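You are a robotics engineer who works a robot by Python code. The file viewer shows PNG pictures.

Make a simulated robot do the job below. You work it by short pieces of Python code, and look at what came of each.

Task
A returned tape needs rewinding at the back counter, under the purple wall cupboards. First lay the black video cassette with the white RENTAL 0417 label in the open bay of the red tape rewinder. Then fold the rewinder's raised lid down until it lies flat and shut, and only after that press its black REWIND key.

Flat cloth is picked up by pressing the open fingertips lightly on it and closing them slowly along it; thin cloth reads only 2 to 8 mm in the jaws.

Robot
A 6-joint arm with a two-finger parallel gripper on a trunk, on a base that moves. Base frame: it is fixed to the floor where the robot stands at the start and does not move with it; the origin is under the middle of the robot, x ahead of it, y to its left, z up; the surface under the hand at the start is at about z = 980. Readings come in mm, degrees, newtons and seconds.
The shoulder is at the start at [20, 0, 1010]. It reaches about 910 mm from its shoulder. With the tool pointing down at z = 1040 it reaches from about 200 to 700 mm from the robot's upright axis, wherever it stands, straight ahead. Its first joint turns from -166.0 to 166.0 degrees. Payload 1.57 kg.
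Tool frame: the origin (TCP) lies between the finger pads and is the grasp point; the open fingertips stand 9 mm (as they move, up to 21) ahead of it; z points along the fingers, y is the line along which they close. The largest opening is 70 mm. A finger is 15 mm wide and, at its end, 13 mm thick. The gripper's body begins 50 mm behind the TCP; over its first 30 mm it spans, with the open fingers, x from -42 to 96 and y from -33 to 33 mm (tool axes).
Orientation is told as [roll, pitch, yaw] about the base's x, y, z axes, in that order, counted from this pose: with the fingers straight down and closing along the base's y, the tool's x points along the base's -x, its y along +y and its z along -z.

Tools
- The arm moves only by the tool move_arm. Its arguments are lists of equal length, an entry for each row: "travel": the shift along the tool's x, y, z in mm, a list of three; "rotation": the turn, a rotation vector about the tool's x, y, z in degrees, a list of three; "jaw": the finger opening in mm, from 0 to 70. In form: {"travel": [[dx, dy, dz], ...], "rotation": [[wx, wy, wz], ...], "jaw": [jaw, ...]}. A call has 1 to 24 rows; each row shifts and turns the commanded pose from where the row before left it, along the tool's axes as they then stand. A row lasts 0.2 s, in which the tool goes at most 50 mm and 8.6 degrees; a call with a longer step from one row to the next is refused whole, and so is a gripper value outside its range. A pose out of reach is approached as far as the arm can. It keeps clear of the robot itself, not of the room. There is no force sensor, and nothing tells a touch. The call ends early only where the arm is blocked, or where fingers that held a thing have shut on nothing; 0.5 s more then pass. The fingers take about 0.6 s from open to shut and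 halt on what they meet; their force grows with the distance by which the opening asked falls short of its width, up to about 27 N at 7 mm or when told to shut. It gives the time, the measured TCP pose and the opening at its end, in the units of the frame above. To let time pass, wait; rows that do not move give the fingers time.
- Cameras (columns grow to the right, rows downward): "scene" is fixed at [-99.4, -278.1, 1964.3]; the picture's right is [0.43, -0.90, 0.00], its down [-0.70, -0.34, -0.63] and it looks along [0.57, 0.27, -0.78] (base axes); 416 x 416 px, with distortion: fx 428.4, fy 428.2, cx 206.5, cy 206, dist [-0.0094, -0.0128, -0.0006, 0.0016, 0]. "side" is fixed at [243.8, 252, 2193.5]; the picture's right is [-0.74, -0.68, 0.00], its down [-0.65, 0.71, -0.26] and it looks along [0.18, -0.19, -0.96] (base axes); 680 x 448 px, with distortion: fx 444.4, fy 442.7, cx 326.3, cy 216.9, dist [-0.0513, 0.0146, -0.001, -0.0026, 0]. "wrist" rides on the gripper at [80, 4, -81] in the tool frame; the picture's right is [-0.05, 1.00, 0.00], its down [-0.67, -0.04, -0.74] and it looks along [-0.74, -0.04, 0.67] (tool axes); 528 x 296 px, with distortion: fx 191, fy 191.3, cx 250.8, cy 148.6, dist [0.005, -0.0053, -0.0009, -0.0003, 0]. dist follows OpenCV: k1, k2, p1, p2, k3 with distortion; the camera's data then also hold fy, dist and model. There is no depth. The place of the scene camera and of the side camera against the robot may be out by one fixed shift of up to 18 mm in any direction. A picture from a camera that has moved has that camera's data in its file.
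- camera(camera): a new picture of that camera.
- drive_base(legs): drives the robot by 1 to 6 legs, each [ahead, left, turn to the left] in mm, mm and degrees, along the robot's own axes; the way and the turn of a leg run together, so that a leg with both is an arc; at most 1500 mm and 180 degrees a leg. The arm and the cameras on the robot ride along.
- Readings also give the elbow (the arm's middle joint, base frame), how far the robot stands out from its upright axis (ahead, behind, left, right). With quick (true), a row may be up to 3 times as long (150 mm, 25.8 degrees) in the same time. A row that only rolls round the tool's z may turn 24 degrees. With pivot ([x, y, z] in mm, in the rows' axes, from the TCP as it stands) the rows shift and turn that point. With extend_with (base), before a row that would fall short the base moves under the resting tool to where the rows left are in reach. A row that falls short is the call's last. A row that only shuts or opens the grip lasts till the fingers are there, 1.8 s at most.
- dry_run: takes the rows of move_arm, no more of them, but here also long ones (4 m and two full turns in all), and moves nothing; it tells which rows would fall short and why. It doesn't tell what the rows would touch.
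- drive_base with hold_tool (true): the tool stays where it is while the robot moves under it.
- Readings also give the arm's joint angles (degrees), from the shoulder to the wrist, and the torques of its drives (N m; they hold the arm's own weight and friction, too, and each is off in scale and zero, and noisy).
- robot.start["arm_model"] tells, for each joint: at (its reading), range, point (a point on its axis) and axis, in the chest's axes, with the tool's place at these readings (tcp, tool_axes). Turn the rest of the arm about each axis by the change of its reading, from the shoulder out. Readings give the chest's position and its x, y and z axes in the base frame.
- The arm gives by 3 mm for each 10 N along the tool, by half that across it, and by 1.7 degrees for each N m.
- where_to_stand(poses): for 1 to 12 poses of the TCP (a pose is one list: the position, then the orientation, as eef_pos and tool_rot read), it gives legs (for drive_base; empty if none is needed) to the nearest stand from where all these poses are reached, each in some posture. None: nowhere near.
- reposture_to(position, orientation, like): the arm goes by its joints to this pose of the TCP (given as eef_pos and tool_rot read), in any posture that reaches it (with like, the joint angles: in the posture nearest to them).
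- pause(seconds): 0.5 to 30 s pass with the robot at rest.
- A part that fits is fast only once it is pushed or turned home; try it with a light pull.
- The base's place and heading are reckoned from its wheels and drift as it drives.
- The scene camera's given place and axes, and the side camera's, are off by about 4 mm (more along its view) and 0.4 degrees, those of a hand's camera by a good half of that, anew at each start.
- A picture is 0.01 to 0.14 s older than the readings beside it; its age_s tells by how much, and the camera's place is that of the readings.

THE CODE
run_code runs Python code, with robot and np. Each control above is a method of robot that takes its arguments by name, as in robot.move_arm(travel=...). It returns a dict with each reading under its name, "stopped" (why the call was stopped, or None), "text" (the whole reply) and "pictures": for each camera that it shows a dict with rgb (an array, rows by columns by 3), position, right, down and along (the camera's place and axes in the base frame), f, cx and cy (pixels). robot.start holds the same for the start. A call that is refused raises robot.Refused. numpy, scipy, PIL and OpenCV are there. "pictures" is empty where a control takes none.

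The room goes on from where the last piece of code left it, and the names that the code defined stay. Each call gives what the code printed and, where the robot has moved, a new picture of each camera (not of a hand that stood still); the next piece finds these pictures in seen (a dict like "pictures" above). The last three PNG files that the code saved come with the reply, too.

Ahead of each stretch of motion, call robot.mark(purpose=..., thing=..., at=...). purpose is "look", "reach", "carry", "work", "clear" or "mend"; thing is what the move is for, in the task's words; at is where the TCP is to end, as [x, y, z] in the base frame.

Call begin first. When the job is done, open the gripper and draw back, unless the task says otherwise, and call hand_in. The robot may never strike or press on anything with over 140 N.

Request:
begin()

```text
The code runs in /workdir/runs/start0.
t: 0.0
eef_pos: [353.7, -232.7, 999.0]
tool_rot: [0.0, 0.0, 0.1]
gripper_width: 69.4
joint angles: [35.1, 8.3, 0.0, 116.3, 0.0, 55.4, -35.1]
joint torques: [0.12, -13.73, -0.05, -9.49, 0.1, 0.06, 0.01]
elbow: [92.5, -51.1, 1366.1]
robot x, y, heading: [3.0, -3.4, 0.0]
stands out: [412.0, 325.0, 285.0, 291.0]
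chest position: [0.2, -0.8, 1008.8]
chest axes: [[1.0, 0.0, -0.0008], [0.0, 1.0, 0.0001], [0.0008, -0.0001, 1.0]]
at 0 s; pictures: scene, wrist, side
```

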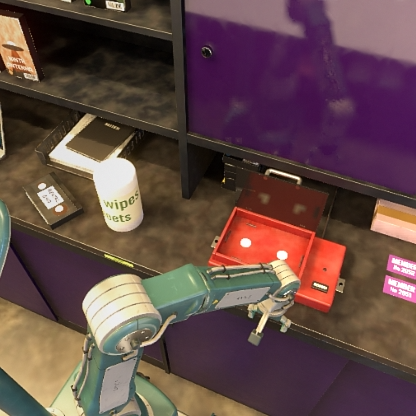

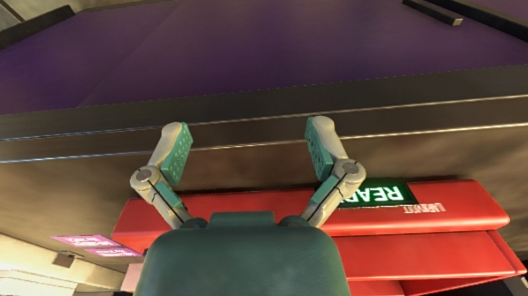

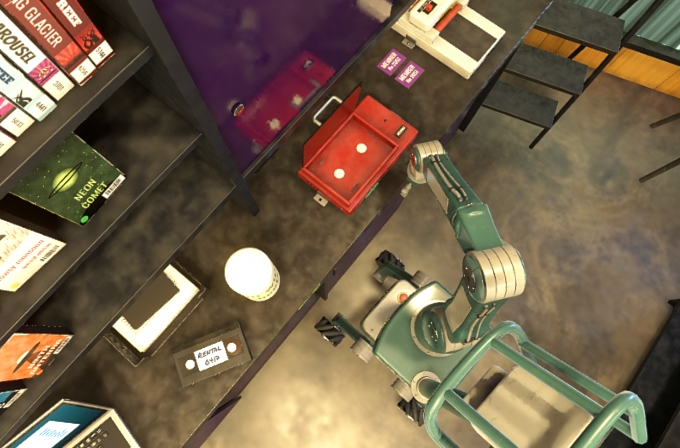

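```python
import cv2, json
from PIL import Image
st=robot.start
print({k:v for k,v in st.items() if k not in('pictures','text')})
for k,p in st['pictures'].items():
    print(k,{a:b for a,b in p.items() if a!='rgb'})
def crop(p,box,s,name):
    im=Image.fromarray(np.asarray(p['rgb']).astype(np.uint8)).crop(box)
    im=im.resize((im.width*s,im.height*s),Image.BICUBIC); im.save(name)
P=st['pictures']
crop(P['scene'],(190,140,370,350),5,'a.png')
crop(P['side'],(280,70,460,230),6,'b.png')
crop(P['side'],(150,230,330,410),5,'c.png')
```

```text
{'stopped': None, 't': 0.0, 'eef_pos': [353.7, -232.7, 999.0], 'tool_rot': [0.0, 0.0, 0.1], 'gripper_width': 69.4, 'joint angles': [35.1, 8.3, 0.0, 116.3, 0.0, 55.4, -35.1], 'joint torques': [0.12, -13.73, -0.05, -9.49, 0.1, 0.06, 0.01], 'elbow': [92.5, -51.1, 1366.1], 'robot x, y, heading': [3.0, -3.4, 0.0], 'stands out': [412.0, 325.0, 285.0, 291.0], 'chest position': [0.2, -0.8, 1008.8], 'chest axes': [[1.0, 0.0, -0.0008], [0.0, 1.0, 0.0001], [0.0008, -0.0001, 1.0]], 'arm_model': {'at': [35.14, 8.31, 0.0, 116.26, -0.01, 55.42, -35.13], 'range': [[-164.0, 164.0], [-84.0, 118.0], [0.0, 0.0], [2.0, 147.0], [-164.0, 164.0], [-115.0, 115.0], [-172.0, 172.0]], 'point': [[19.3, 0.1, -166.4], [19.2, 0.1, 1.1], [31.9, -9.0, 108.7], [92.5, -51.7, 354.1], [187.2, -118.4, 320.5], [351.2, -233.7, 182.5], [351.3, -233.7, 112.5]], 'axis': [[0.0008, -0.0001, -1.0], [0.5755, 0.8178, 0.0004], [0.0, 0.0, 0.0], [0.5755, 0.8178, 0.0004], [0.6738, -0.4739, -0.5669], [0.5755, 0.8178, 0.0003], [0.0008, -0.0002, -1.0]], 'slides': [False, False, False, False, False, False, False], 'tcp': [351.4, -233.7, -8.6], 'tool_axes': [[-1.0, 0.0, -0.0008], [0.0, 1.0, -0.0002], [0.0008, -0.0002, -1.0]]}}
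scene {'position': array([ -99.4, -278.1, 1964.3]), 'right': array([ 0.4345, -0.9007,  0.    ]), 'down': array([-0.6997, -0.3376, -0.6297]), 'along': array([ 0.5671,  0.2736, -0.7768]), 'f': 428.4, 'cx': 206.5, 'cy': 206.0, 'fy': 428.2, 'dist': array([-0.0094, -0.0128, -0.0006,  0.0016,  0.    ]), 'model': 'radial', 'age_s': 0.061}
wrist {'position': array([ 274.4, -229.4, 1078.6]), 'right': array([ 0.0529,  0.9986, -0.0013]), 'down': array([ 0.6672, -0.0344,  0.7441]), 'along': array([ 0.7429, -0.0402, -0.6682]), 'f': 191.0, 'cx': 250.8, 'cy': 148.6, 'fy': 191.3, 'dist': array([ 0.005 , -0.0053, -0.0009, -0.0003,  0.    ]), 'model': 'radial', 'age_s': 0.054}
side {'position': array([ 243.8,  252. , 2193.5]), 'right': array([-0.7354, -0.6777,  0.    ]), 'down': array([-0.6538,  0.7095, -0.2629]), 'along': array([ 0.1781, -0.1933, -0.9648]), 'f': 444.4, 'cx': 326.3, 'cy': 216.9, 'fy': 442.7, 'dist': array([-0.0513,  0.0146, -0.001 , -0.0026,  0.    ]), 'model': 'radial', 'age_s': 0.083}
at 0 s; pictures: a.png, b.png, c.png
```

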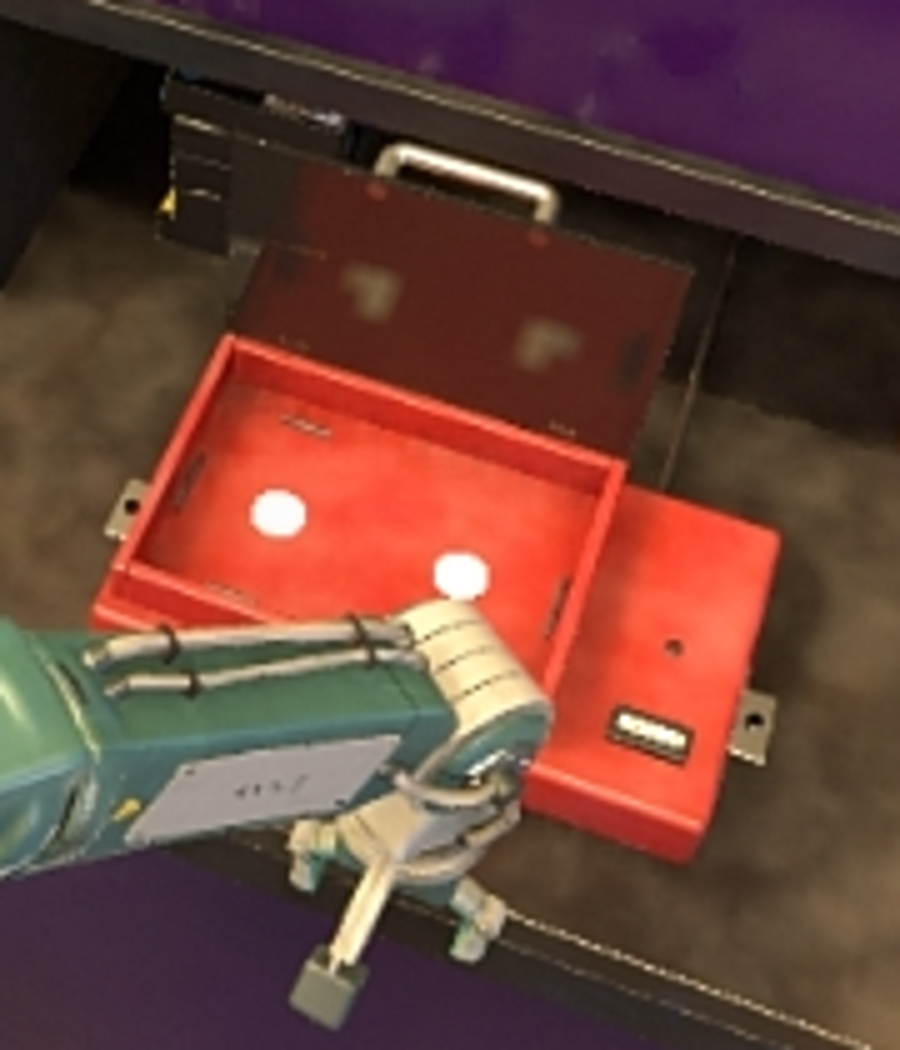

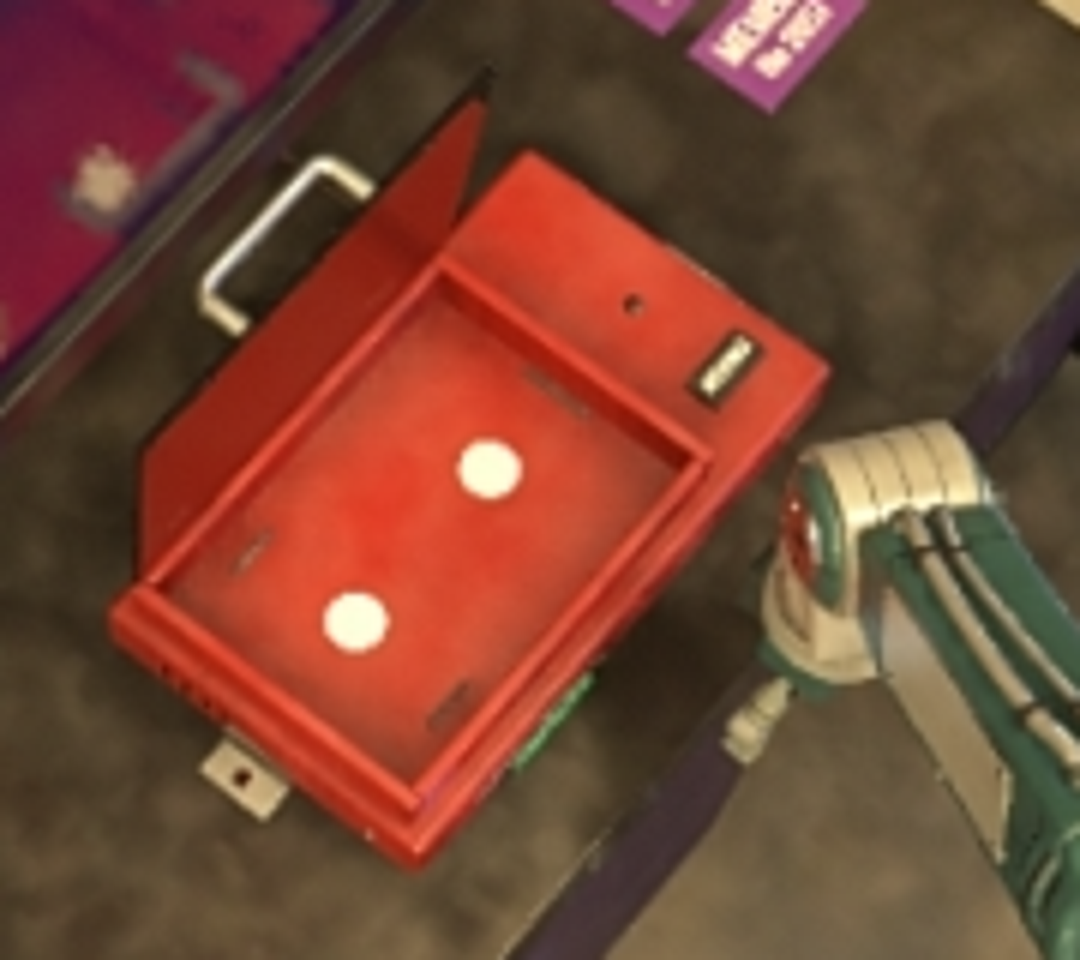

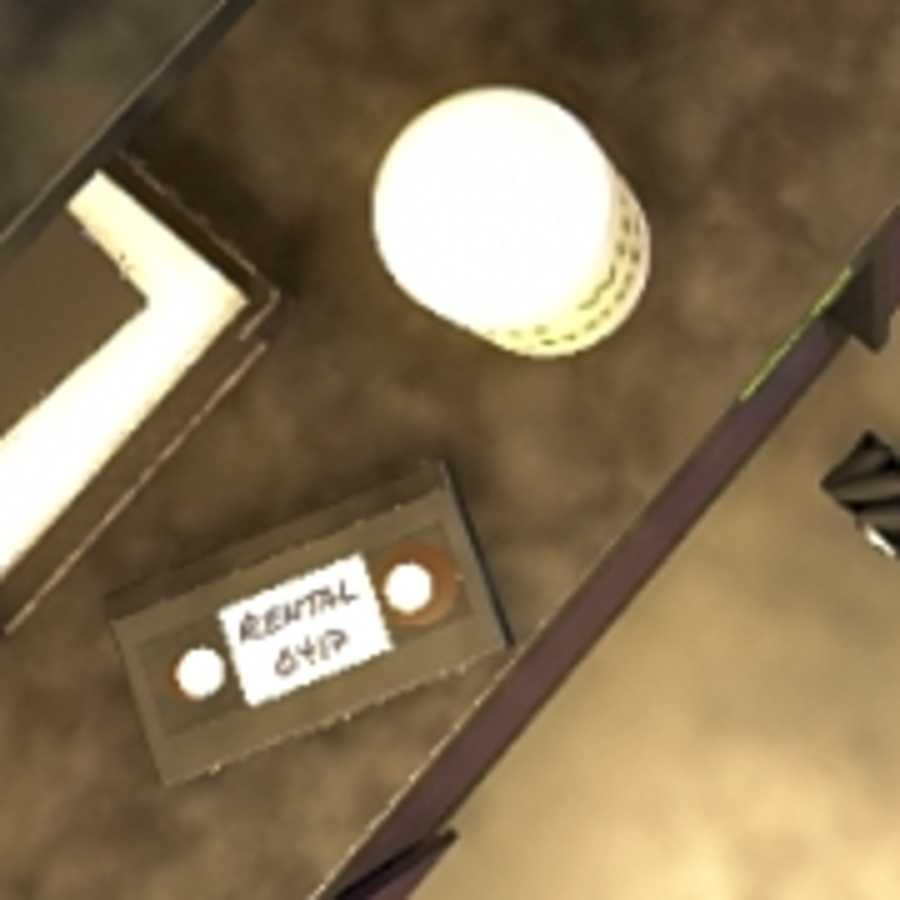

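```python
def crop(p,box,s,name,grid=True):
    im=Image.fromarray(np.asarray(p['rgb']).astype(np.uint8)).crop(box)
    im=im.resize((im.width*s,im.height*s),Image.BICUBIC)
    a=np.array(im)
    im=Image.fromarray(a); im.save(name)
crop(P['scene'],(0,130,160,290),6,'a.png')
crop(P['wrist'],(0,0,528,296),2,'b.png')
crop(P['side'],(0,0,680,448),2,'c.png')
```

```text
at 0 s; pictures: a.png, b.png, c.png
```

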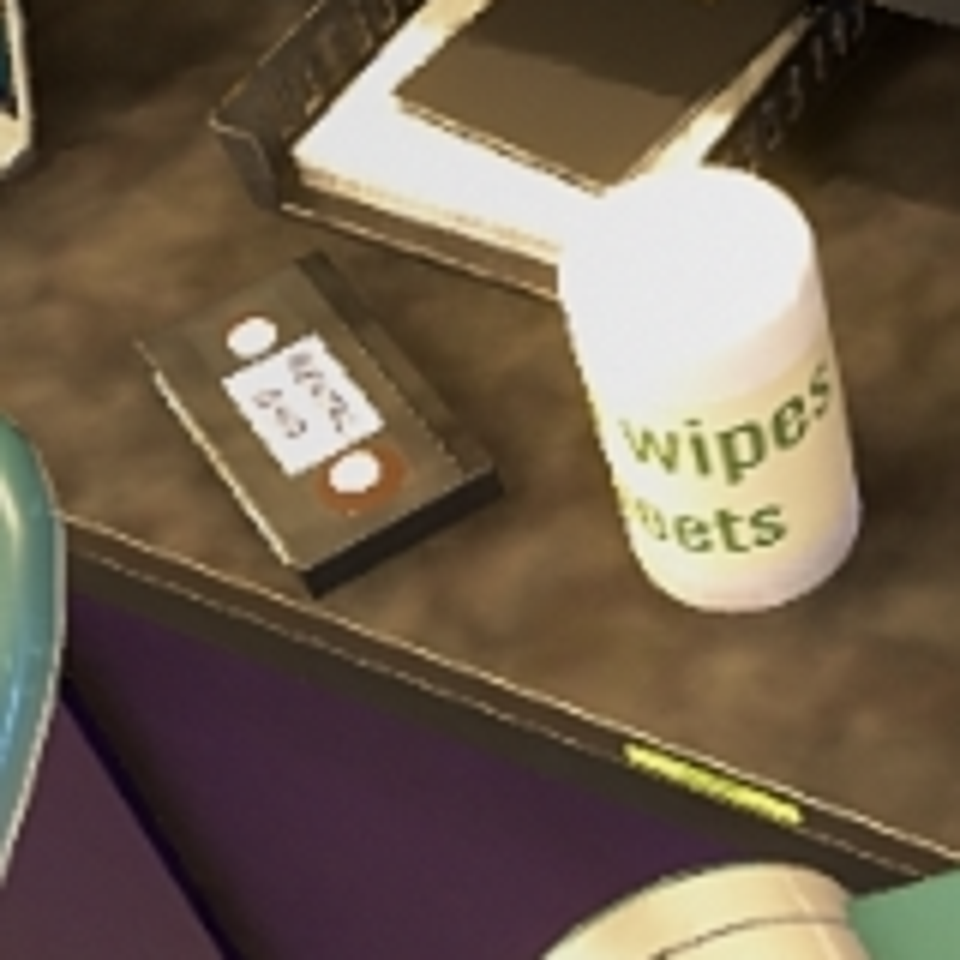

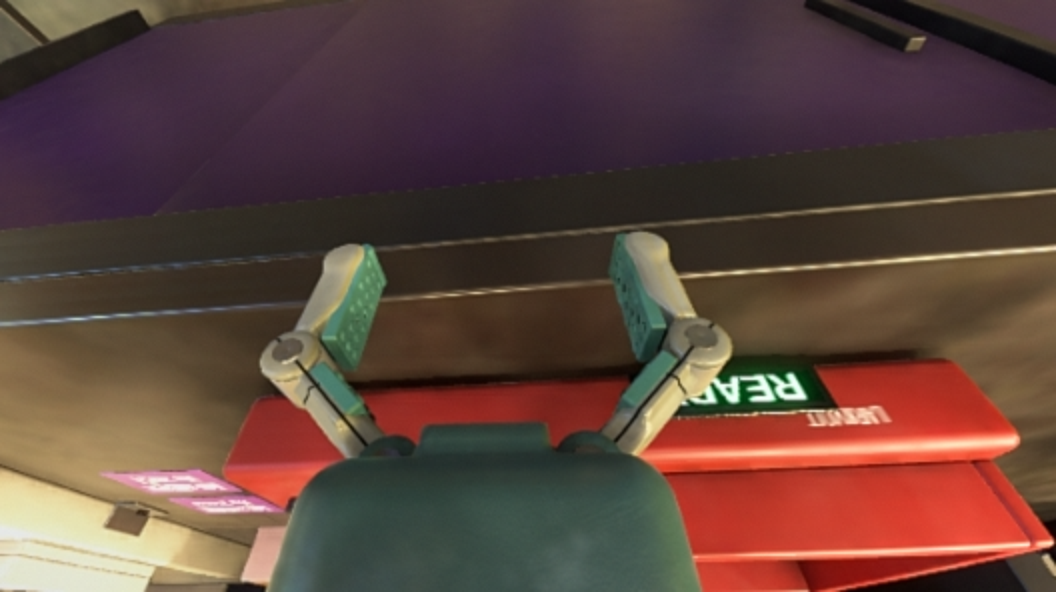

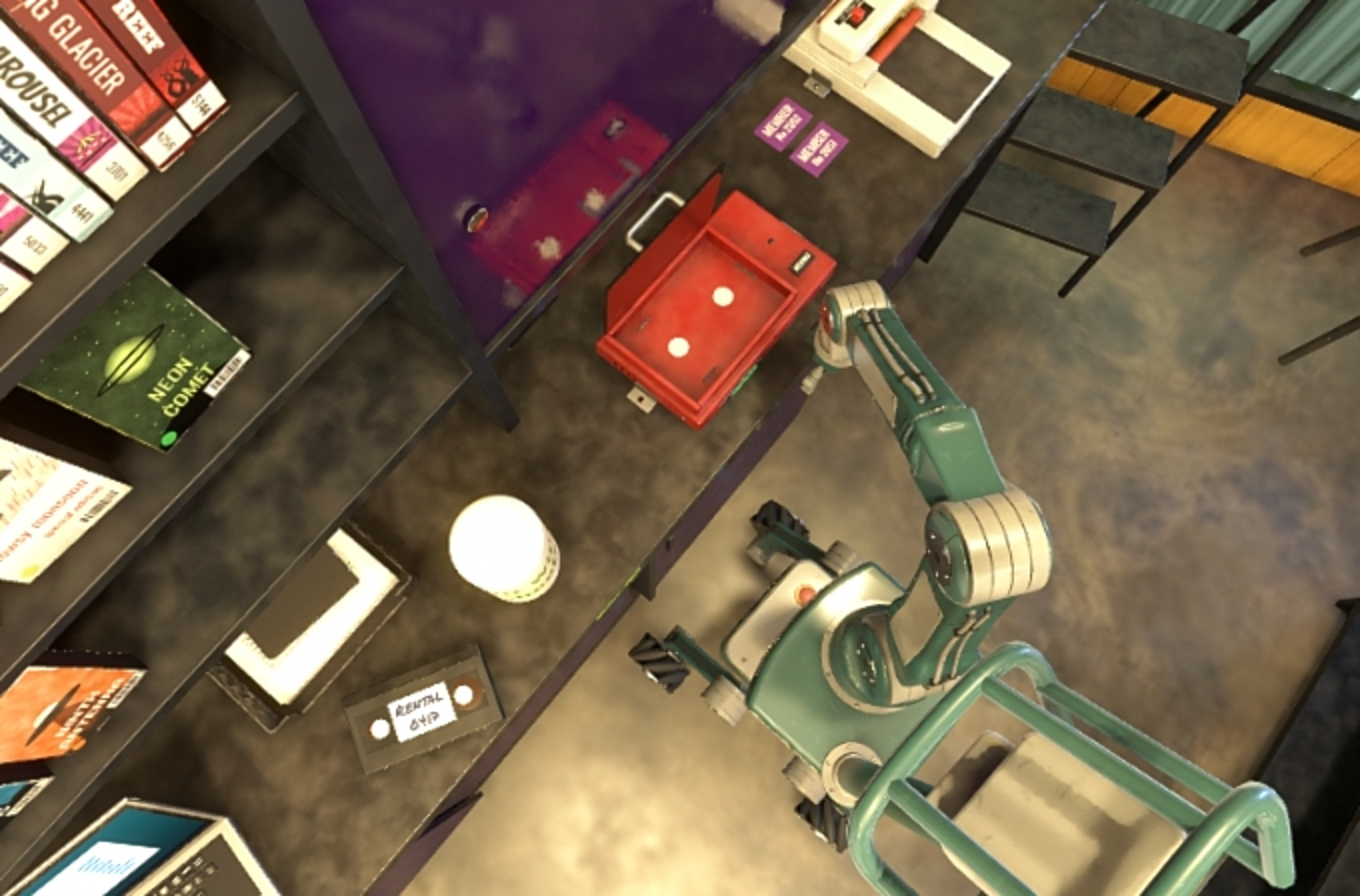

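```python
np.set_printoptions(precision=1,suppress=True)
def KD(p): return np.array([[p['f'],0,p['cx']],[0,p.get('fy',p['f']),p['cy']],[0,0,1.]]),np.array(p['dist'],float)
def Rc(p):
    R=np.array([p['right'],p['down'],p['along']],float)
    u,s,vt=np.linalg.svd(R); return u@vt
def ray(p,uv):
    K,D=KD(p); n=cv2.undistortPoints(np.array([[uv]],float),K,D)[0,0]
    d=Rc(p).T@np.array([n[0],n[1],1]); return np.array(p['position'],float),d/np.linalg.norm(d)
def proj(p,X):
    K,D=KD(p); X=np.atleast_2d(np.array(X,float))
    c=(X-np.array(p['position']))@Rc(p).T
    return cv2.projectPoints(c,np.zeros(3),np.zeros(3),K,D)[0][:,0]
def onz(p,uv,z):
    o,d=ray(p,uv); return o+d*(z-o[2])/d[2]
def tri(*a):
    A=np.zeros((3,3));b=np.zeros(3);rs=[ray(p,uv) for p,uv in a]
    for o,d in rs:
        M=np.eye(3)-np.outer(d,d);A+=M;b+=M@o
    X=np.linalg.solve(A,b)
    return X,[round(float(np.linalg.norm(np.cross(X-o,d))),1) for o,d in rs]
def un(box,s,uv): return (box[0]+(uv[0]+.5)/s-.5, box[1]+(uv[1]+.5)/s-.5)
S,D_,W=P['scene'],P['side'],P['wrist']
sA=lambda u,v:un((190,140),5,(u,v)); dB=lambda u,v:un((280,70),6,(u,v)); dC=lambda u,v:un((150,230),5,(u,v)); sC=lambda u,v:un((0,130),6,(u,v))
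pts={
'cas near R':(sC(305,570),dC(508,645)),
'cas far R':(sC(495,465),dC(440,460)),
'cas far L':(sC(318,250),dC(105,598)),
'cas near L':(sC(137,343),dC(168,787)),
'hub R':(sC(353,471),dC(408,587)),
'hub L':(sC(252,336),dC(200,672)),
'lab1':(sC(314,333),dC(220,608)),
'lab2':(sC(385,424),dC(359,553)),
'lab3':(sC(290,476),dC(394,648)),
'lab4':(sC(222,381),dC(253,707)),
'spin L':(sA(278,512),dB(356,621)),
'spin R':(sA(461,576),dB(490,468)),
'key':(sA(651,733),dB(726,366)),
'led':(sA(674,647),dB(632,303)),
'rim back L':(sA(226,336),dB(133,589)),
'rim back R':(sA(626,463),dB(443,254)),
'rim front L':(sA(112,568),dB(415,808)),
'body backR':(sA(780,533),dB(527,149)),
'body frontR':(sA(706,827),dB(831,367)),
'body frontL':(sA(92,608),dB(415,852)),
'bolt L':(sA(132,506),dB(242,776)),
'lid top R':(sA(695,268),dB(490,68)),
'lid top L':(sA(303,160),dB(143,455)),
'handle L':(sA(398,152),dB(205,290)),
'handle R':(sA(548,192),dB(325,160)),
'handle L base':(sA(381,178),dB(243,328)),
'handle R base':(sA(545,220),dB(368,192)),
'wipes top':(sC(688,258),dC(495,207)),
}
T={}
for k,(a,b) in pts.items():
    X,e=tri((S,a),(D_,b));T[k]=X;print(k,X,e)
for uv in [sC(70,517),sC(500,680),sC(950,855),sA(510,912),sA(870,1045)]: print('edge scene',onz(S,uv,980))
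for uv in [dC(310,895),dC(515,655),dC(740,397),dC(895,210),dB(500,955),dB(1075,262)]: print('edge side',onz(D_,uv,980))
for uv in [(5,162),(250,146.5),(520,127)]: print('edge wrist',onz(W,uv,980))
```

```text
cas near R [ 348.7  421.2 1008.6] [0.9, 0.9]
cas far R [ 440.4  380.1 1006.5] [0.2, 0.2]
cas far L [ 517.1  547.5 1006.9] [0.2, 0.2]
cas near L [ 425.4  588.2 1007.6] [0.7, 0.7]
hub R [ 405.7  436.1 1010.6] [0.1, 0.1]
hub L [ 454.2  538.6 1008.1] [0.4, 0.4]
lab1 [ 468.8  509.7 1010.1] [0.4, 0.4]
lab2 [ 436.7  441.6 1009.2] [0.1, 0.1]
lab3 [ 389.8  462.  1010.2] [0.5, 0.5]
lab4 [ 422.1  530.8 1010.7] [1.2, 1.2]
spin L [ 516.1  -95.6 1034.6] [2.1, 2.1]
spin R [ 521.2 -195.4 1033.9] [2.7, 2.7]
key [ 472.1 -308.7 1040.4] [2.9, 2.9]
led [ 527.5 -305.7 1035. ] [3.3, 3.3]
rim back L [ 595.1  -30.9 1058.7] [2.5, 2.5]
rim back R [ 603.2 -251.5 1063.7] [2.3, 2.3]
rim front L [ 430.8  -39.5 1062.1] [2.1, 2.1]
body backR [ 621.  -336.5 1030.9] [3.2, 3.2]
body frontR [ 436.6 -345.5 1036.3] [1.7, 1.7]
body frontL [ 422.3  -32.2 1031.3] [1.7, 1.7]
bolt L [512.9 -13.8 992.5] [2.3, 2.3]
lid top R [ 592.1 -253.4 1230.8] [2.6, 2.6]
lid top L [ 600.2  -51.4 1192.8] [9.3, 9.3]
handle L [ 613.  -104.2 1219.3] [2.6, 2.6]
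handle R [ 615.  -178.3 1224.2] [3.1, 3.1]
handle L base [ 590.7 -102.6 1220.7] [1.3, 1.3]
handle R base [ 594.2 -181.2 1224.7] [0.5, 0.5]
wipes top [ 478.2  263.9 1167. ] [1.1, 1.1]
edge scene [338.5 565.6 980. ]
edge scene [351.7 319.7 980. ]
edge scene [361.9  86.4 980. ]
edge scene [ 382.2 -274.8  980. ]
edge scene [ 392.2 -447.4  980. ]
edge side [337.1 582.7 980. ]
edge side [344.2 426.9 980. ]
edge side [350.  250.2 980. ]
edge side [357.5 119.3 980. ]
edge side [368.6 -35.4 980. ]
edge side [ 393.2 -507.   980. ]
edge wrist [ 390.6 -444.1  980. ]
edge wrist [ 381.6 -235.8  980. ]
edge wrist [371.7 -47.6 980. ]
at 0 s; pictures: none, as the robot has not moved
```

```python
def cropg(p,box,s,name,gamma=1.0,pts=None,lines=None):
    a=np.asarray(p['rgb']).astype(float)/255
    a=(a**gamma*255).astype(np.uint8)
    im=Image.fromarray(a).crop(box); im=im.resize((int(im.width*s),int(im.height*s)),Image.BICUBIC)
    a=np.array(im)
    f=lambda uv:(int(round((uv[0]-box[0]+.5)*s-.5)),int(round((uv[1]-box[1]+.5)*s-.5)))
    if pts is not None:
        for uv in proj(p,pts): cv2.circle(a,f(uv),3,(0,255,255),-1)
    if lines is not None:
        for A,B in lines:
            X=np.linspace(np.array(A,float),np.array(B,float),20)
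            c=(X-np.array(p['position']))@Rc(p).T
            ok=(c[:,2]>5)&(np.hypot(c[:,0],c[:,1])<1.9*c[:,2])
            q=proj(p,X)
            for i in range(19):
                if ok[i] and ok[i+1]: cv2.line(a,f(q[i]),f(q[i+1]),(0,255,0),1,cv2.LINE_AA)
    Image.fromarray(a).save(name)
cropg(S,(0,0,416,416),3,'a.png',0.6)
cropg(D_,(130,0,430,260),4,'b.png',0.6)
cropg(W,(110,90,400,260),4,'c.png',0.7)
```

```text
at 0 s; pictures: a.png, b.png, c.png
```

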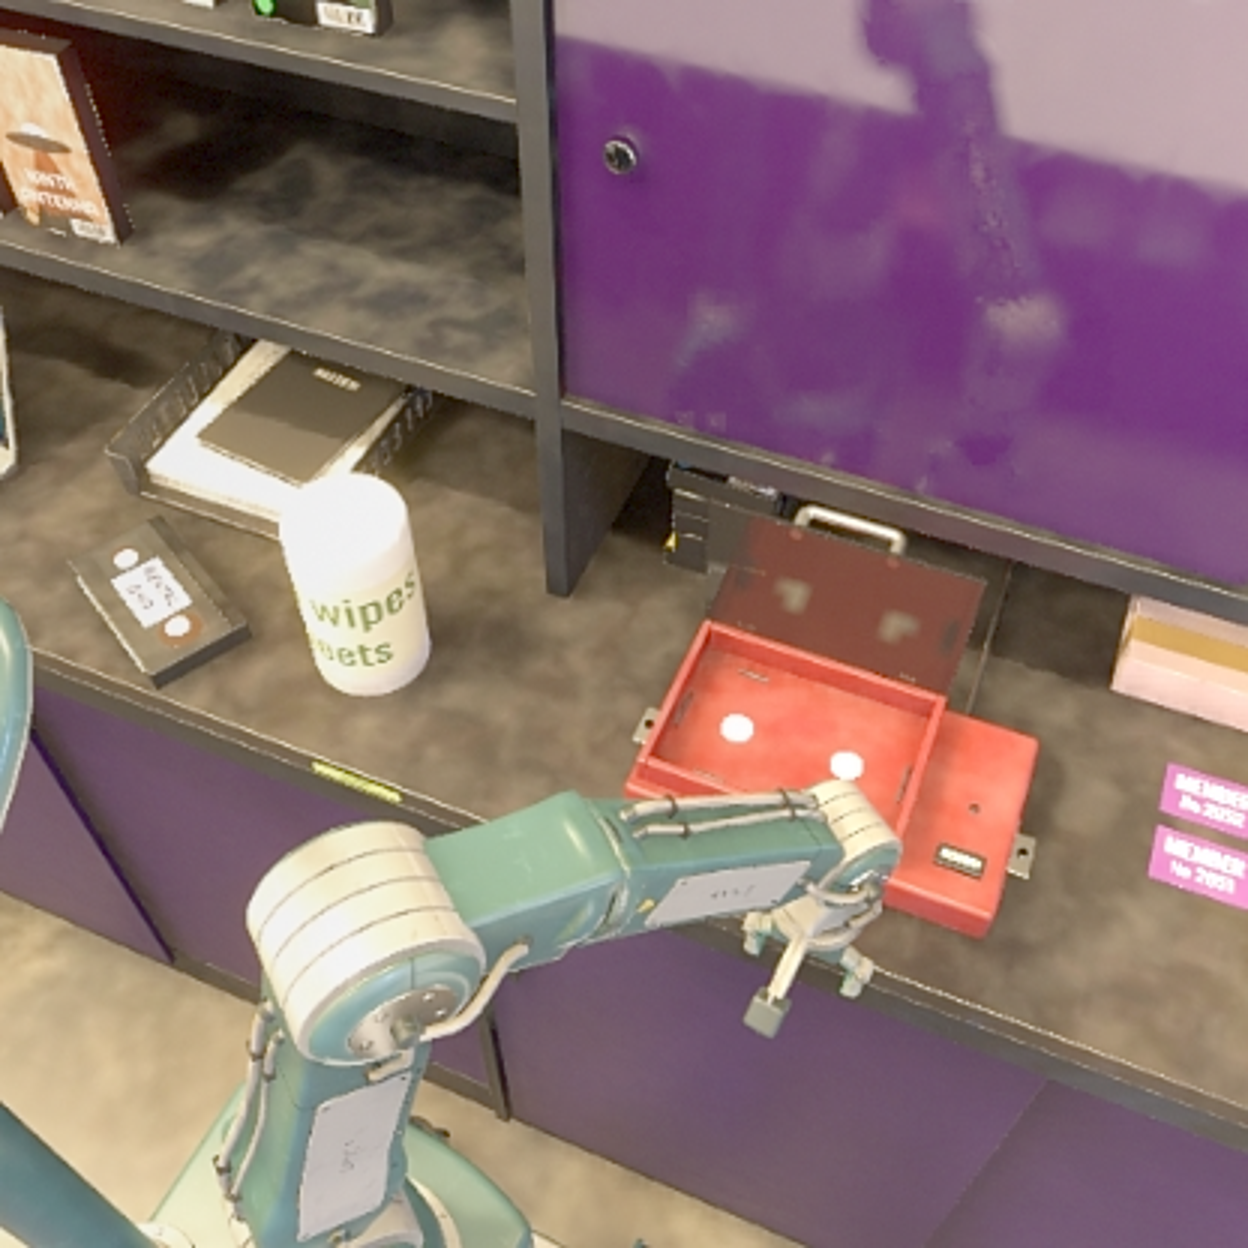

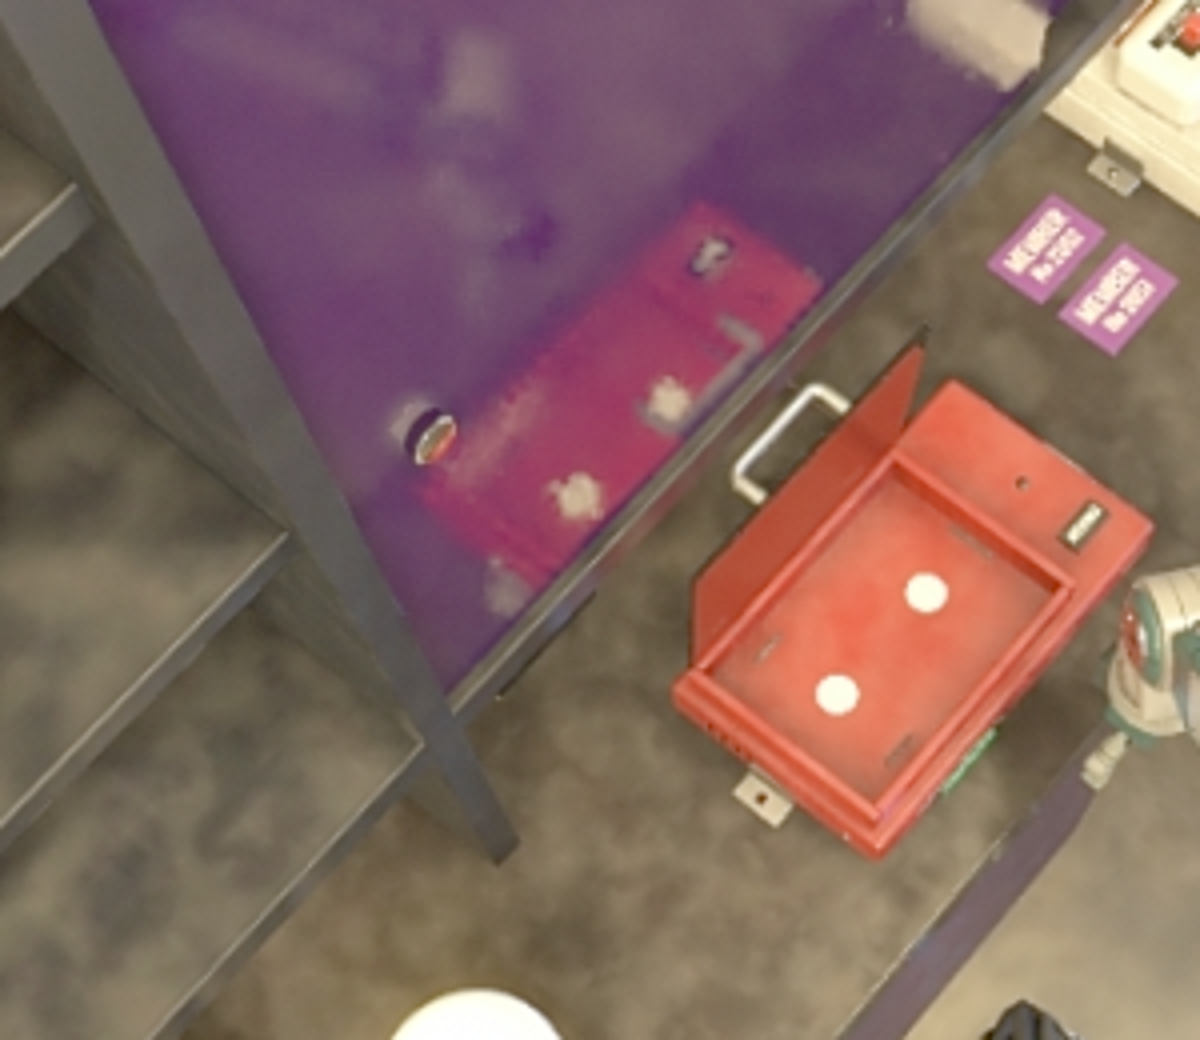

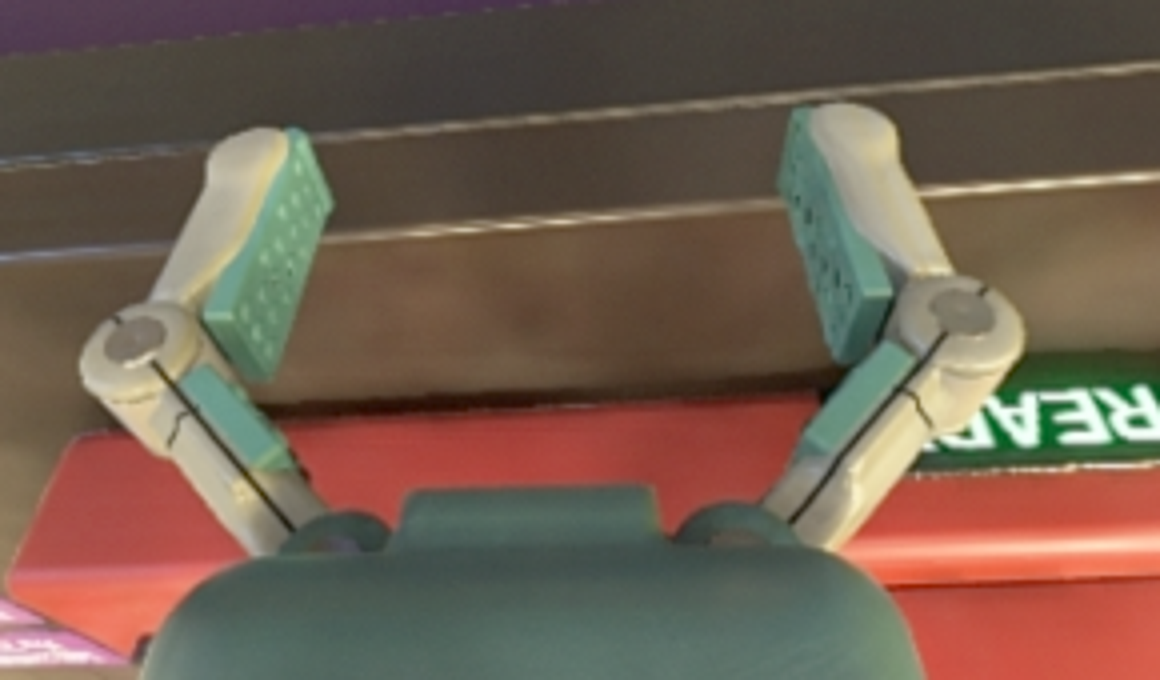

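```python
from scipy.spatial.transform import Rotation as Rot, Slerp
from scipy.optimize import least_squares
s3=lambda u,v:un((0,0),3,(u,v)); d4=lambda u,v:un((130,0),4,(u,v)); w4=lambda u,v:un((110,90),4,(u,v)); d2=lambda u,v:un((0,0),2,(u,v))
for k,(a,b) in {'post foot L':(s3(548,592),d4(499,865)),'post foot R':(s3(568,597),d4(521,845)),'knob':(s3(619,157),d4(435,441)),'shelf1':(s3(536,396),d4(422,742)),'shelf2':(s3(516,102),d4(286,535)),'cupb bottom top':(s3(562,402),d4(452,712)),'tray L top':(s3(108,451),d2(208,671)),'tray paper L':(s3(146,466),d2(283,703))}.items():
    print(k,*tri((S,a),(D_,b)))
R0=np.diag([-1.,1,-1])
def Rt(rpy): return Rot.from_euler('xyz',rpy,degrees=True).as_matrix()@R0
def rpy(R): return Rot.from_matrix(R@R0.T).as_euler('xyz',degrees=True)
Rs=Rt(st['tool_rot']);ps=np.array(st['eef_pos'])
print('cam in tool',Rs.T@(W['position']-ps))
def toolx(uv,x):
    o,d=ray(W,uv);o=Rs.T@(o-ps);d=Rs.T@d;return o+d*(x-o[0])/d[0]
for k,uv,x in [('pad tip near L',(302,130),7.5),('pad tip far L',(333,205),-7.5),('pad base near L',(232,316),7.5),('pad base far L',(272,378),-7.5),('pad tip near R',(793,110),7.5),('pad tip far R',(778,188),-7.5),('pad base near R',(862,296),7.5),('pad base far R',(836,362),-7.5),('tip outer L',(208,165),6),('tip outer R',(897,135),6),('tip L',(255,128),6),('knuckle L',(134,340),9),('knuckle R',(961,312),9),('kn outer L',(80,365),7.5),('kn outer R',(1024,335),7.5),('root L',(330,550),9),('root R',(740,545),9)]:
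    print(k,toolx(w4(*uv),x))
# rewinder front corners w/ wrist
w2=lambda u,v:un((0,0),2,(u,v))
print('frontR',tri((S,sA(706,827)),(D_,dB(831,367)),(W,w2(224,470))))
print('frontL',tri((S,sA(92,608)),(D_,dB(415,852)),(W,w2(1020,440))))
print('rim frontL',tri((S,sA(112,568)),(D_,dB(415,808)),(W,w2(1052,540))))
print(onz(W,w2(258,398),980),onz(W,w2(950,358),980))
```

```text
post foot L [616.7 146.2 985.3] [1.6, 1.6]
post foot R [615.9 124.6 988.3] [0.2, 0.2]
knob [ 624.2   70.5 1479.6] [2.0, 2.0]
shelf1 [ 621.8  147.3 1237.4] [2.4, 2.4]
shelf2 [ 627.6  150.7 1499.6] [3.0, 3.0]
cupb bottom top [ 621.9  122.9 1239.7] [1.8, 1.8]
tray L top [638.1 673.7 975.7] [47.6, 47.6]
tray paper L [ 567.7  603.  1009.1] [0.7, 0.7]
cam in tool [ 79.3   3.4 -79.6]
pad tip near L [  7.5 -39.7   7.9]
pad tip far L [ -7.5 -39.1   7. ]
pad base near L [  7.5 -40.2 -25.9]
pad base far L [ -7.5 -40.7 -25.3]
pad tip near R [ 7.5 32.5  7.8]
pad tip far R [-7.5 32.4  7. ]
pad base near R [  7.5  33.7 -26. ]
pad base far R [ -7.5  34.  -25.3]
tip outer L [  6.  -52.9   2.7]
tip outer R [ 6.  46.3  3.2]
tip L [  6.  -48.1  10.7]
knuckle L [  9.  -49.8 -30. ]
knuckle R [  9.   43.1 -29.7]
kn outer L [  7.5 -56.  -32.2]
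kn outer R [  7.5  49.6 -31.9]
root L [  9.  -22.1 -54.1]
root R [  9.   15.3 -54.4]
frontR (array([ 437.6, -349.9, 1027.5]), [5.4, 2.1, 5.4])
frontL (array([ 427. ,  -33.8, 1022.4]), [4.9, 2.6, 4.6])
rim frontL (array([ 435.3,  -41.2, 1054.6]), [5.2, 2.2, 4.8])
[ 459.  -372.8  980. ] [437.6 -27.  980. ]
at 0 s; pictures: none, as the robot has not moved
```

```python
AM=st['arm_model'];CH=np.array(st['chest position']);CA=np.array(st['chest axes']).T
q0=np.array(AM['at']);PT=np.array(AM['point']);AX=np.array(AM['axis']);RG=np.array(AM['range'])
def fk(q,full=False):
    R=np.eye(3);t=np.zeros(3);js=[]
    for i in range(7):
        js.append(CH+CA@(R@PT[i]+t))
        if i==2: continue
        a=AX[i]/np.linalg.norm(AX[i]);Ri=Rot.from_rotvec(a*np.radians(q[i]-q0[i])).as_matrix()
        t=t+R@(PT[i]-Ri@PT[i]);R=R@Ri
    p=CH+CA@(R@np.array(AM['tcp'])+t);Q=CA@R@np.array(AM['tool_axes']).T
    return (p,Q,js) if full else (p,Q)
IDX=[0,1,3,4,5,6]
def ik(p,R,qi):
    def f(x):
        q=np.zeros(7);q[IDX]=x;a,b=fk(q)
        return np.r_[a-p,200*Rot.from_matrix(b@R.T).as_rotvec()]
    x0=np.clip(np.array(qi,float)[IDX],RG[IDX,0]+.01,RG[IDX,1]-.01)
    r=least_squares(f,x0,bounds=(RG[IDX,0],RG[IDX,1]))
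    q=np.zeros(7);q[IDX]=r.x;return q,round(float(np.linalg.norm(r.fun)),1)
def Rz(a): return Rot.from_euler('z',a,degrees=True).as_matrix()
def Ry(a): return Rot.from_euler('y',a,degrees=True).as_matrix()
def Rh(yaw,pitch,side):
    # fingers ahead, pitched down, camera to left (+1) or right (-1)
    z=np.array([1.,0,0]);x=np.array([0,side,0.]);y=np.cross(z,x)
    return Rz(yaw)@Ry(pitch)@np.array([x,y,z]).T
print(fk(q0))
q=q0
for n,p,R in [('via',[330,100,1070],Rt([0,0,-10])),('view',[350,450,1070],Rt([0,0,-20])),('push0',[500,472,1000],Rt([0,0,-24.6])),('push1',[420,515,1000],Rt([0,0,2.7])),('up',[350,505,1070],Rt([0,-40,2.7])),('pre',[280,495,993],Rh(2.7,0,1)),('grasp',[320,497,993],Rh(2.7,0,1)),('lift',[330,480,1100],Rh(2.7,10,1)),('l2',[380,380,1230],Rh(2.7,20,1)),('l3',[430,250,1250],Rh(2.7,25,1)),('l4',[460,100,1240],Rh(2.7,30,1)),('l5',[470,0,1220],Rh(2.7,30,1)),('l6',[480,-100,1170],Rh(2.7,25,1)),('place',[500,-143,1080],Rh(2.7,22,1))]:
    q,e=ik(np.array(p,float),R,q);print(n,q,e)
q=np.array([-75,20,0,110,80,-75,0.])
for side in (1,-1):
  for sg in (1,-1):
    q=np.array([-75,20,0,110,80*sg,-75*sg,0.])
    print(side,sg,ik(np.array([320,497,993.]),Rh(2.7,0,side),q))
cropg(S,(235,275,315,355),12,'a.png',0.8,pts=[ps+Rs@np.array(v) for v in [(9,46.5,-30),(9,-46.5,-30),(7.5,35,8),(7.5,-35,8),(80,4,-81)]])
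cropg(D_,(385,130,465,210),12,'b.png',0.8,pts=[ps+Rs@np.array(v) for v in [(9,46.5,-30),(-9,46.5,-30),(0,47,3)]])
```

```text
(array([ 351.6, -234.5,  999.9]), array([[-1., -0.,  0.],
       [ 0.,  1., -0.],
       [ 0., -0., -1.]]))
via [-18.   -8.4   0.  122.7  -0.   65.7  28. ] 0.0
view [-53.7  27.8   0.   76.4  -0.   75.7  73.7] 0.0
push0 [-44.5  53.6   0.   42.9  -0.   83.5  69.1] 0.0
push1 [-52.2  48.    0.   53.3  -0.   78.7  49.5] 0.0
up [-67.4  26.5   0.   85.7 -43.9  57.   86. ] 0.0
pre [-78.5  34.8   0.   87.2 -69.2  71.3 172. ] 164.3
grasp [-74.4  36.5   0.   84.4 -70.2  68.3 172. ] 158.5
lift [-72.   22.6   0.   89.7 -66.6  64.  172. ] 104.1
l2 [-62.1   3.7   0.   98.8 -65.6  56.6 172. ] 34.2
l3 [-45.6  -8.8   0.  111.7 -66.9  42.1 171.5] 0.0
l4 [-18.6 -16.7   0.  117.9 -35.9  24.  131.6] 0.0
l5 [  1.4 -17.2   0.  121.5  12.9  16.1  75.5] 0.0
l6 [ 20.5 -11.    0.  126.8  87.4  20.9  -7.4] 0.0
place [ 26.4   2.4   0.  131.1 122.4  32.2 -48.6] 0.0
1 1 (array([-77.3,  40.1,   0. , 104.5,  77.4, -81.2,  55.6]), 0.0)
1 -1 (array([ -77.4,   40.1,    0. ,  104.5, -102.6,   81.2, -124.5]), 0.0)
-1 1 (array([ -77.3,   40.1,    0. ,  104.5,   77.4,  -81.2, -124.4]), 0.0)
-1 -1 (array([ -77.4,   40.1,    0. ,  104.5, -102.6,   81.2,   55.5]), 0.0)
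at 0 s; pictures: a.png, b.png
```

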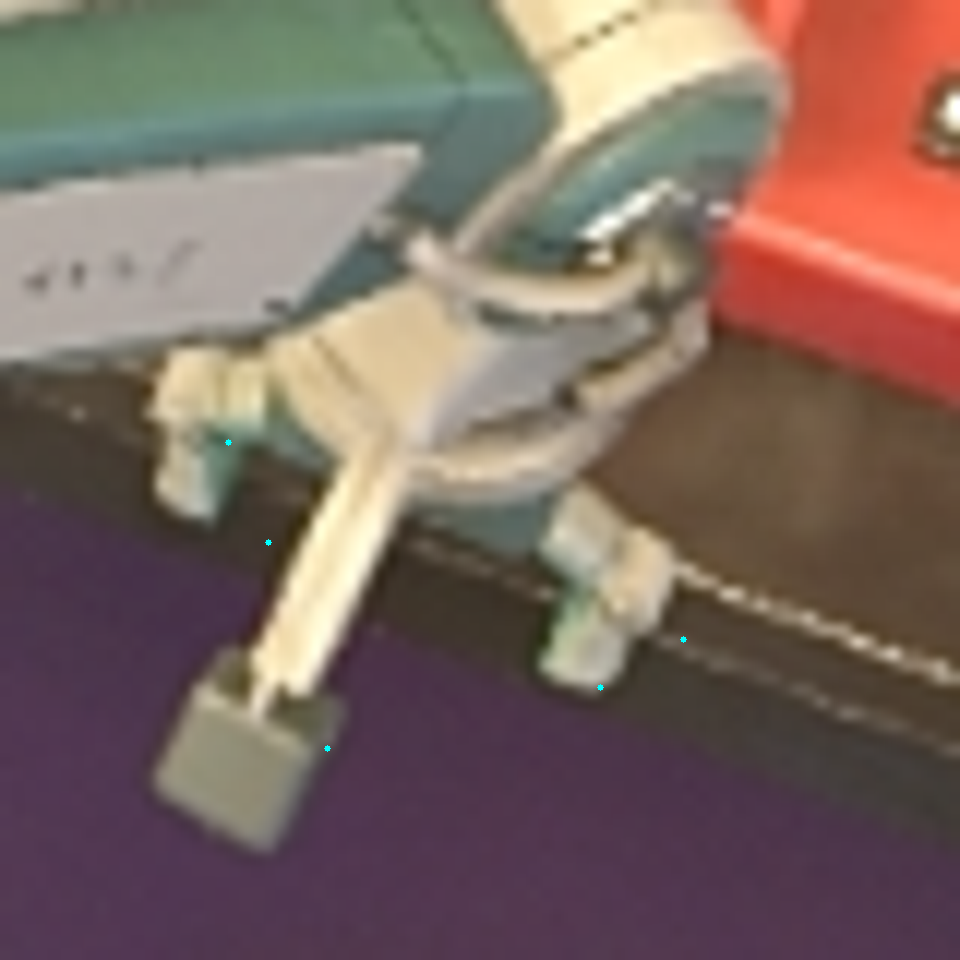

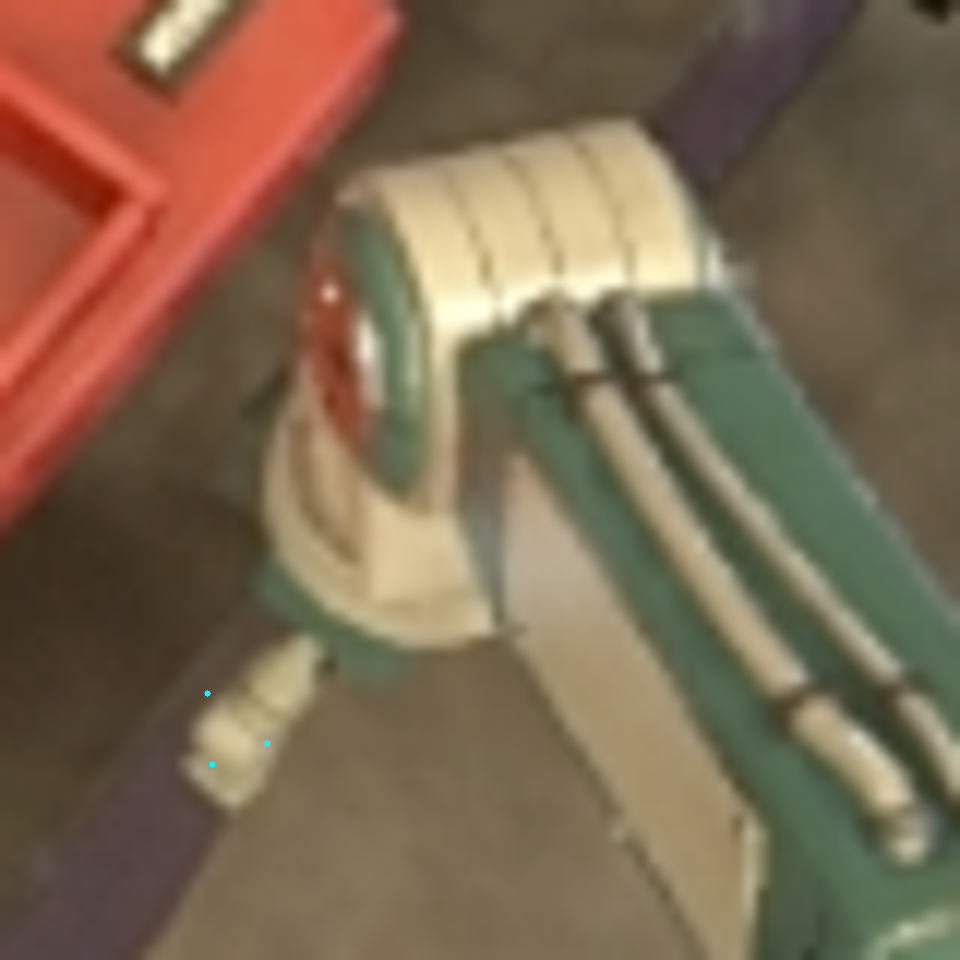

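```python
from scipy.interpolate import CubicSpline, PchipInterpolator
from scipy.spatial.transform import RotationSpline
cur=dict(p=ps.copy(),R=Rs.copy(),jaw=70.,q=q0.copy())
LOG=[dict(p=ps.copy(),R=Rs.copy(),pics=P,jaw=69.4)]
def rows(poses,start=None):
    p,R=(cur['p'],cur['R']) if start is None else start
    tr=[];ro=[];jw=[]
    for a,B,j in poses:
        tr.append((R.T@(np.array(a)-p)).tolist());ro.append(np.degrees(Rot.from_matrix(R.T@B).as_rotvec()).tolist());jw.append(float(j));p,R=np.array(a,float),B
    return dict(travel=tr,rotation=ro,jaw=jw)
def path(keys,v=45,w=7.5,ease=True):
    ks=[(cur['p'],cur['R'],cur['jaw'])]+[(np.array(a,float),B,j) for a,B,j in keys]
    t=[0]
    for a,b in zip(ks,ks[1:]): t.append(t[-1]+max(np.linalg.norm(a[0]-b[0])/v,np.degrees(Rot.from_matrix(a[1].T@b[1]).magnitude())/w,.05))
    t=np.array(t);cp=PchipInterpolator(t,[k[0] for k in ks]);cr=Slerp(t,Rot.from_matrix([k[1] for k in ks]))
    n=int(np.ceil(t[-1]+(1 if ease else 0)))
    while True:
        d=np.ones(n)
        if ease and n>2: d[0]=.55;d[-1]=.45
        u=np.minimum(np.cumsum(d)/d.sum()*t[-1],t[-1])
        out=[(cp(x),cr(x).as_matrix(),float(np.interp(x,t,[k[2] for k in ks]))) for x in u]
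        r=rows(out)
        if max(np.linalg.norm(r['travel'],axis=1))<49.5 and max(np.linalg.norm(r['rotation'],axis=1))<8.5: return out
        n+=1
def show(r):
    print({k:r[k] for k in('t','stopped','eef_pos','tool_rot','gripper_width','joint angles','joint torques')})
def go(poses):
    assert len(poses)<=24,len(poses)
    r=robot.move_arm(**rows(poses));show(r)
    pm,Rm=np.array(r['eef_pos']),Rt(r['tool_rot'])
    print('err',pm-poses[-1][0],np.degrees(Rot.from_matrix(Rm@poses[-1][1].T).as_rotvec()))
    if r['stopped']: print(r['text']);cur.update(p=pm,R=Rm)
    else: cur.update(p=np.array(poses[-1][0],float),R=poses[-1][1])
    cur.update(jaw=poses[-1][2],q=np.array(r['joint angles']))
    LOG.append(dict(p=pm,R=Rm,pics=r['pictures'],jaw=r['gripper_width'],r=r));return r
pp=path([([335,-120,1060],Rt([0,0,-3]),70),([315,120,1100],Rt([0,0,-10]),70),([320,330,1100],Rt([0,0,-17]),70),([365,465,1100],Rt([0,0,-22]),70)])
print(len(pp),robot.dry_run(**rows(pp))['text'])
robot.mark(purpose='reach',thing='black video cassette',at=[365,465,1100])
r=go(pp);print(r['text'],r['pictures'].keys())
```

```text
18 every row is in reach
{'t': 4.8, 'stopped': None, 'eef_pos': [363.5, 464.4, 1101.4], 'tool_rot': [0.0, 0.1, -22.0], 'gripper_width': 69.4, 'joint angles': [-53.4, 30.0, 0.0, 67.6, 0.2, 82.2, 75.3], 'joint torques': [-0.04, -21.5, -0.1, -10.41, 0.11, 0.1, 0.05]}
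err [-1.5 -0.6  1.4] [ 0.   0.1 -0. ]
t: 4.8
eef_pos: [363.5, 464.4, 1101.4]
tool_rot: [0.0, 0.1, -22.0]
gripper_width: 69.4
joint angles: [-53.4, 30.0, 0.0, 67.6, 0.2, 82.2, 75.3]
joint torques: [-0.04, -21.5, -0.1, -10.41, 0.11, 0.1, 0.05]
elbow: [149.8, 172.7, 1302.1]
joints allow a turn about the tool's z of: [90.0, -240.0]
robot x, y, heading: [3.0, -3.4, 0.0]
stands out: [418.0, 326.0, 520.0, 285.0]
chest position: [1.0, 3.4, 1008.1]
chest axes: [[1.0, 0.0, -0.0009], [0.0, 1.0, -0.0025], [0.0009, 0.0025, 1.0]] dict_keys([])
at 5 s; pictures: scene, wrist, side
```

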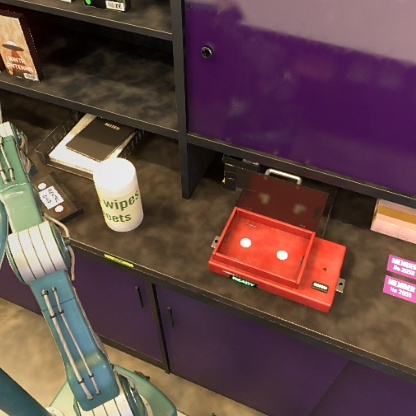

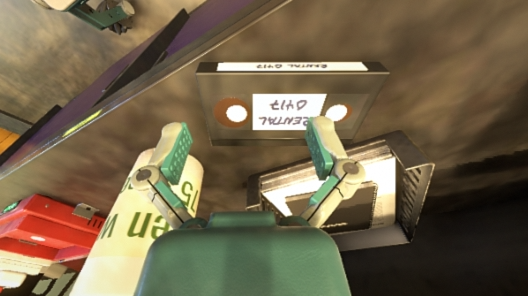

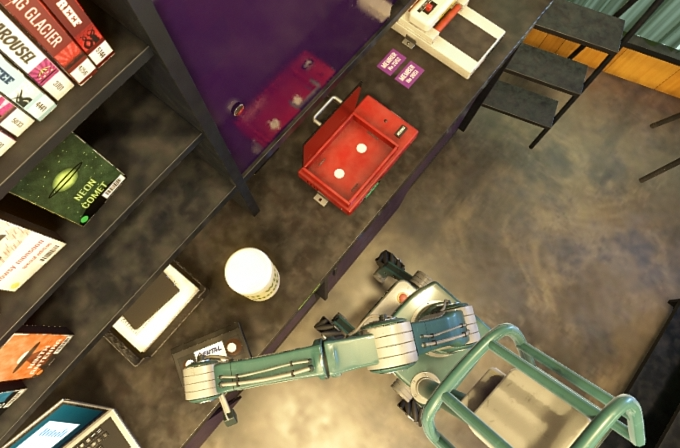

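```python
LOG[-1]['pics']=dict(seen);W1=seen['wrist'];S1=seen['scene'];D1=seen['side']
print({a:b for a,b in W1.items() if a!='rgb'}); print(S1['position'],D1['position'])
cropg(W1,(180,45,410,160),6,'a.png',0.6,pts=[T[k] for k in list(T)[:10]])
cropg(W1,(0,0,300,296),4,'b.png',0.7)
cropg(S1,(190,150,370,330),6,'c.png',0.8)
```

```text
{'position': array([ 290.6,  497. , 1181.9]), 'right': array([0.4, 0.9, 0. ]), 'down': array([ 0.6, -0.3,  0.7]), 'along': array([ 0.7, -0.3, -0.7]), 'f': 191.0, 'cx': 250.8, 'cy': 148.6, 'fy': 191.3, 'dist': array([ 0., -0., -0., -0.,  0.]), 'model': 'radial', 'age_s': 0.028}
[ -99.4 -278.1 1964.3] [ 243.8  252.  2193.5]
at 5 s; pictures: a.png, b.png, c.png
```

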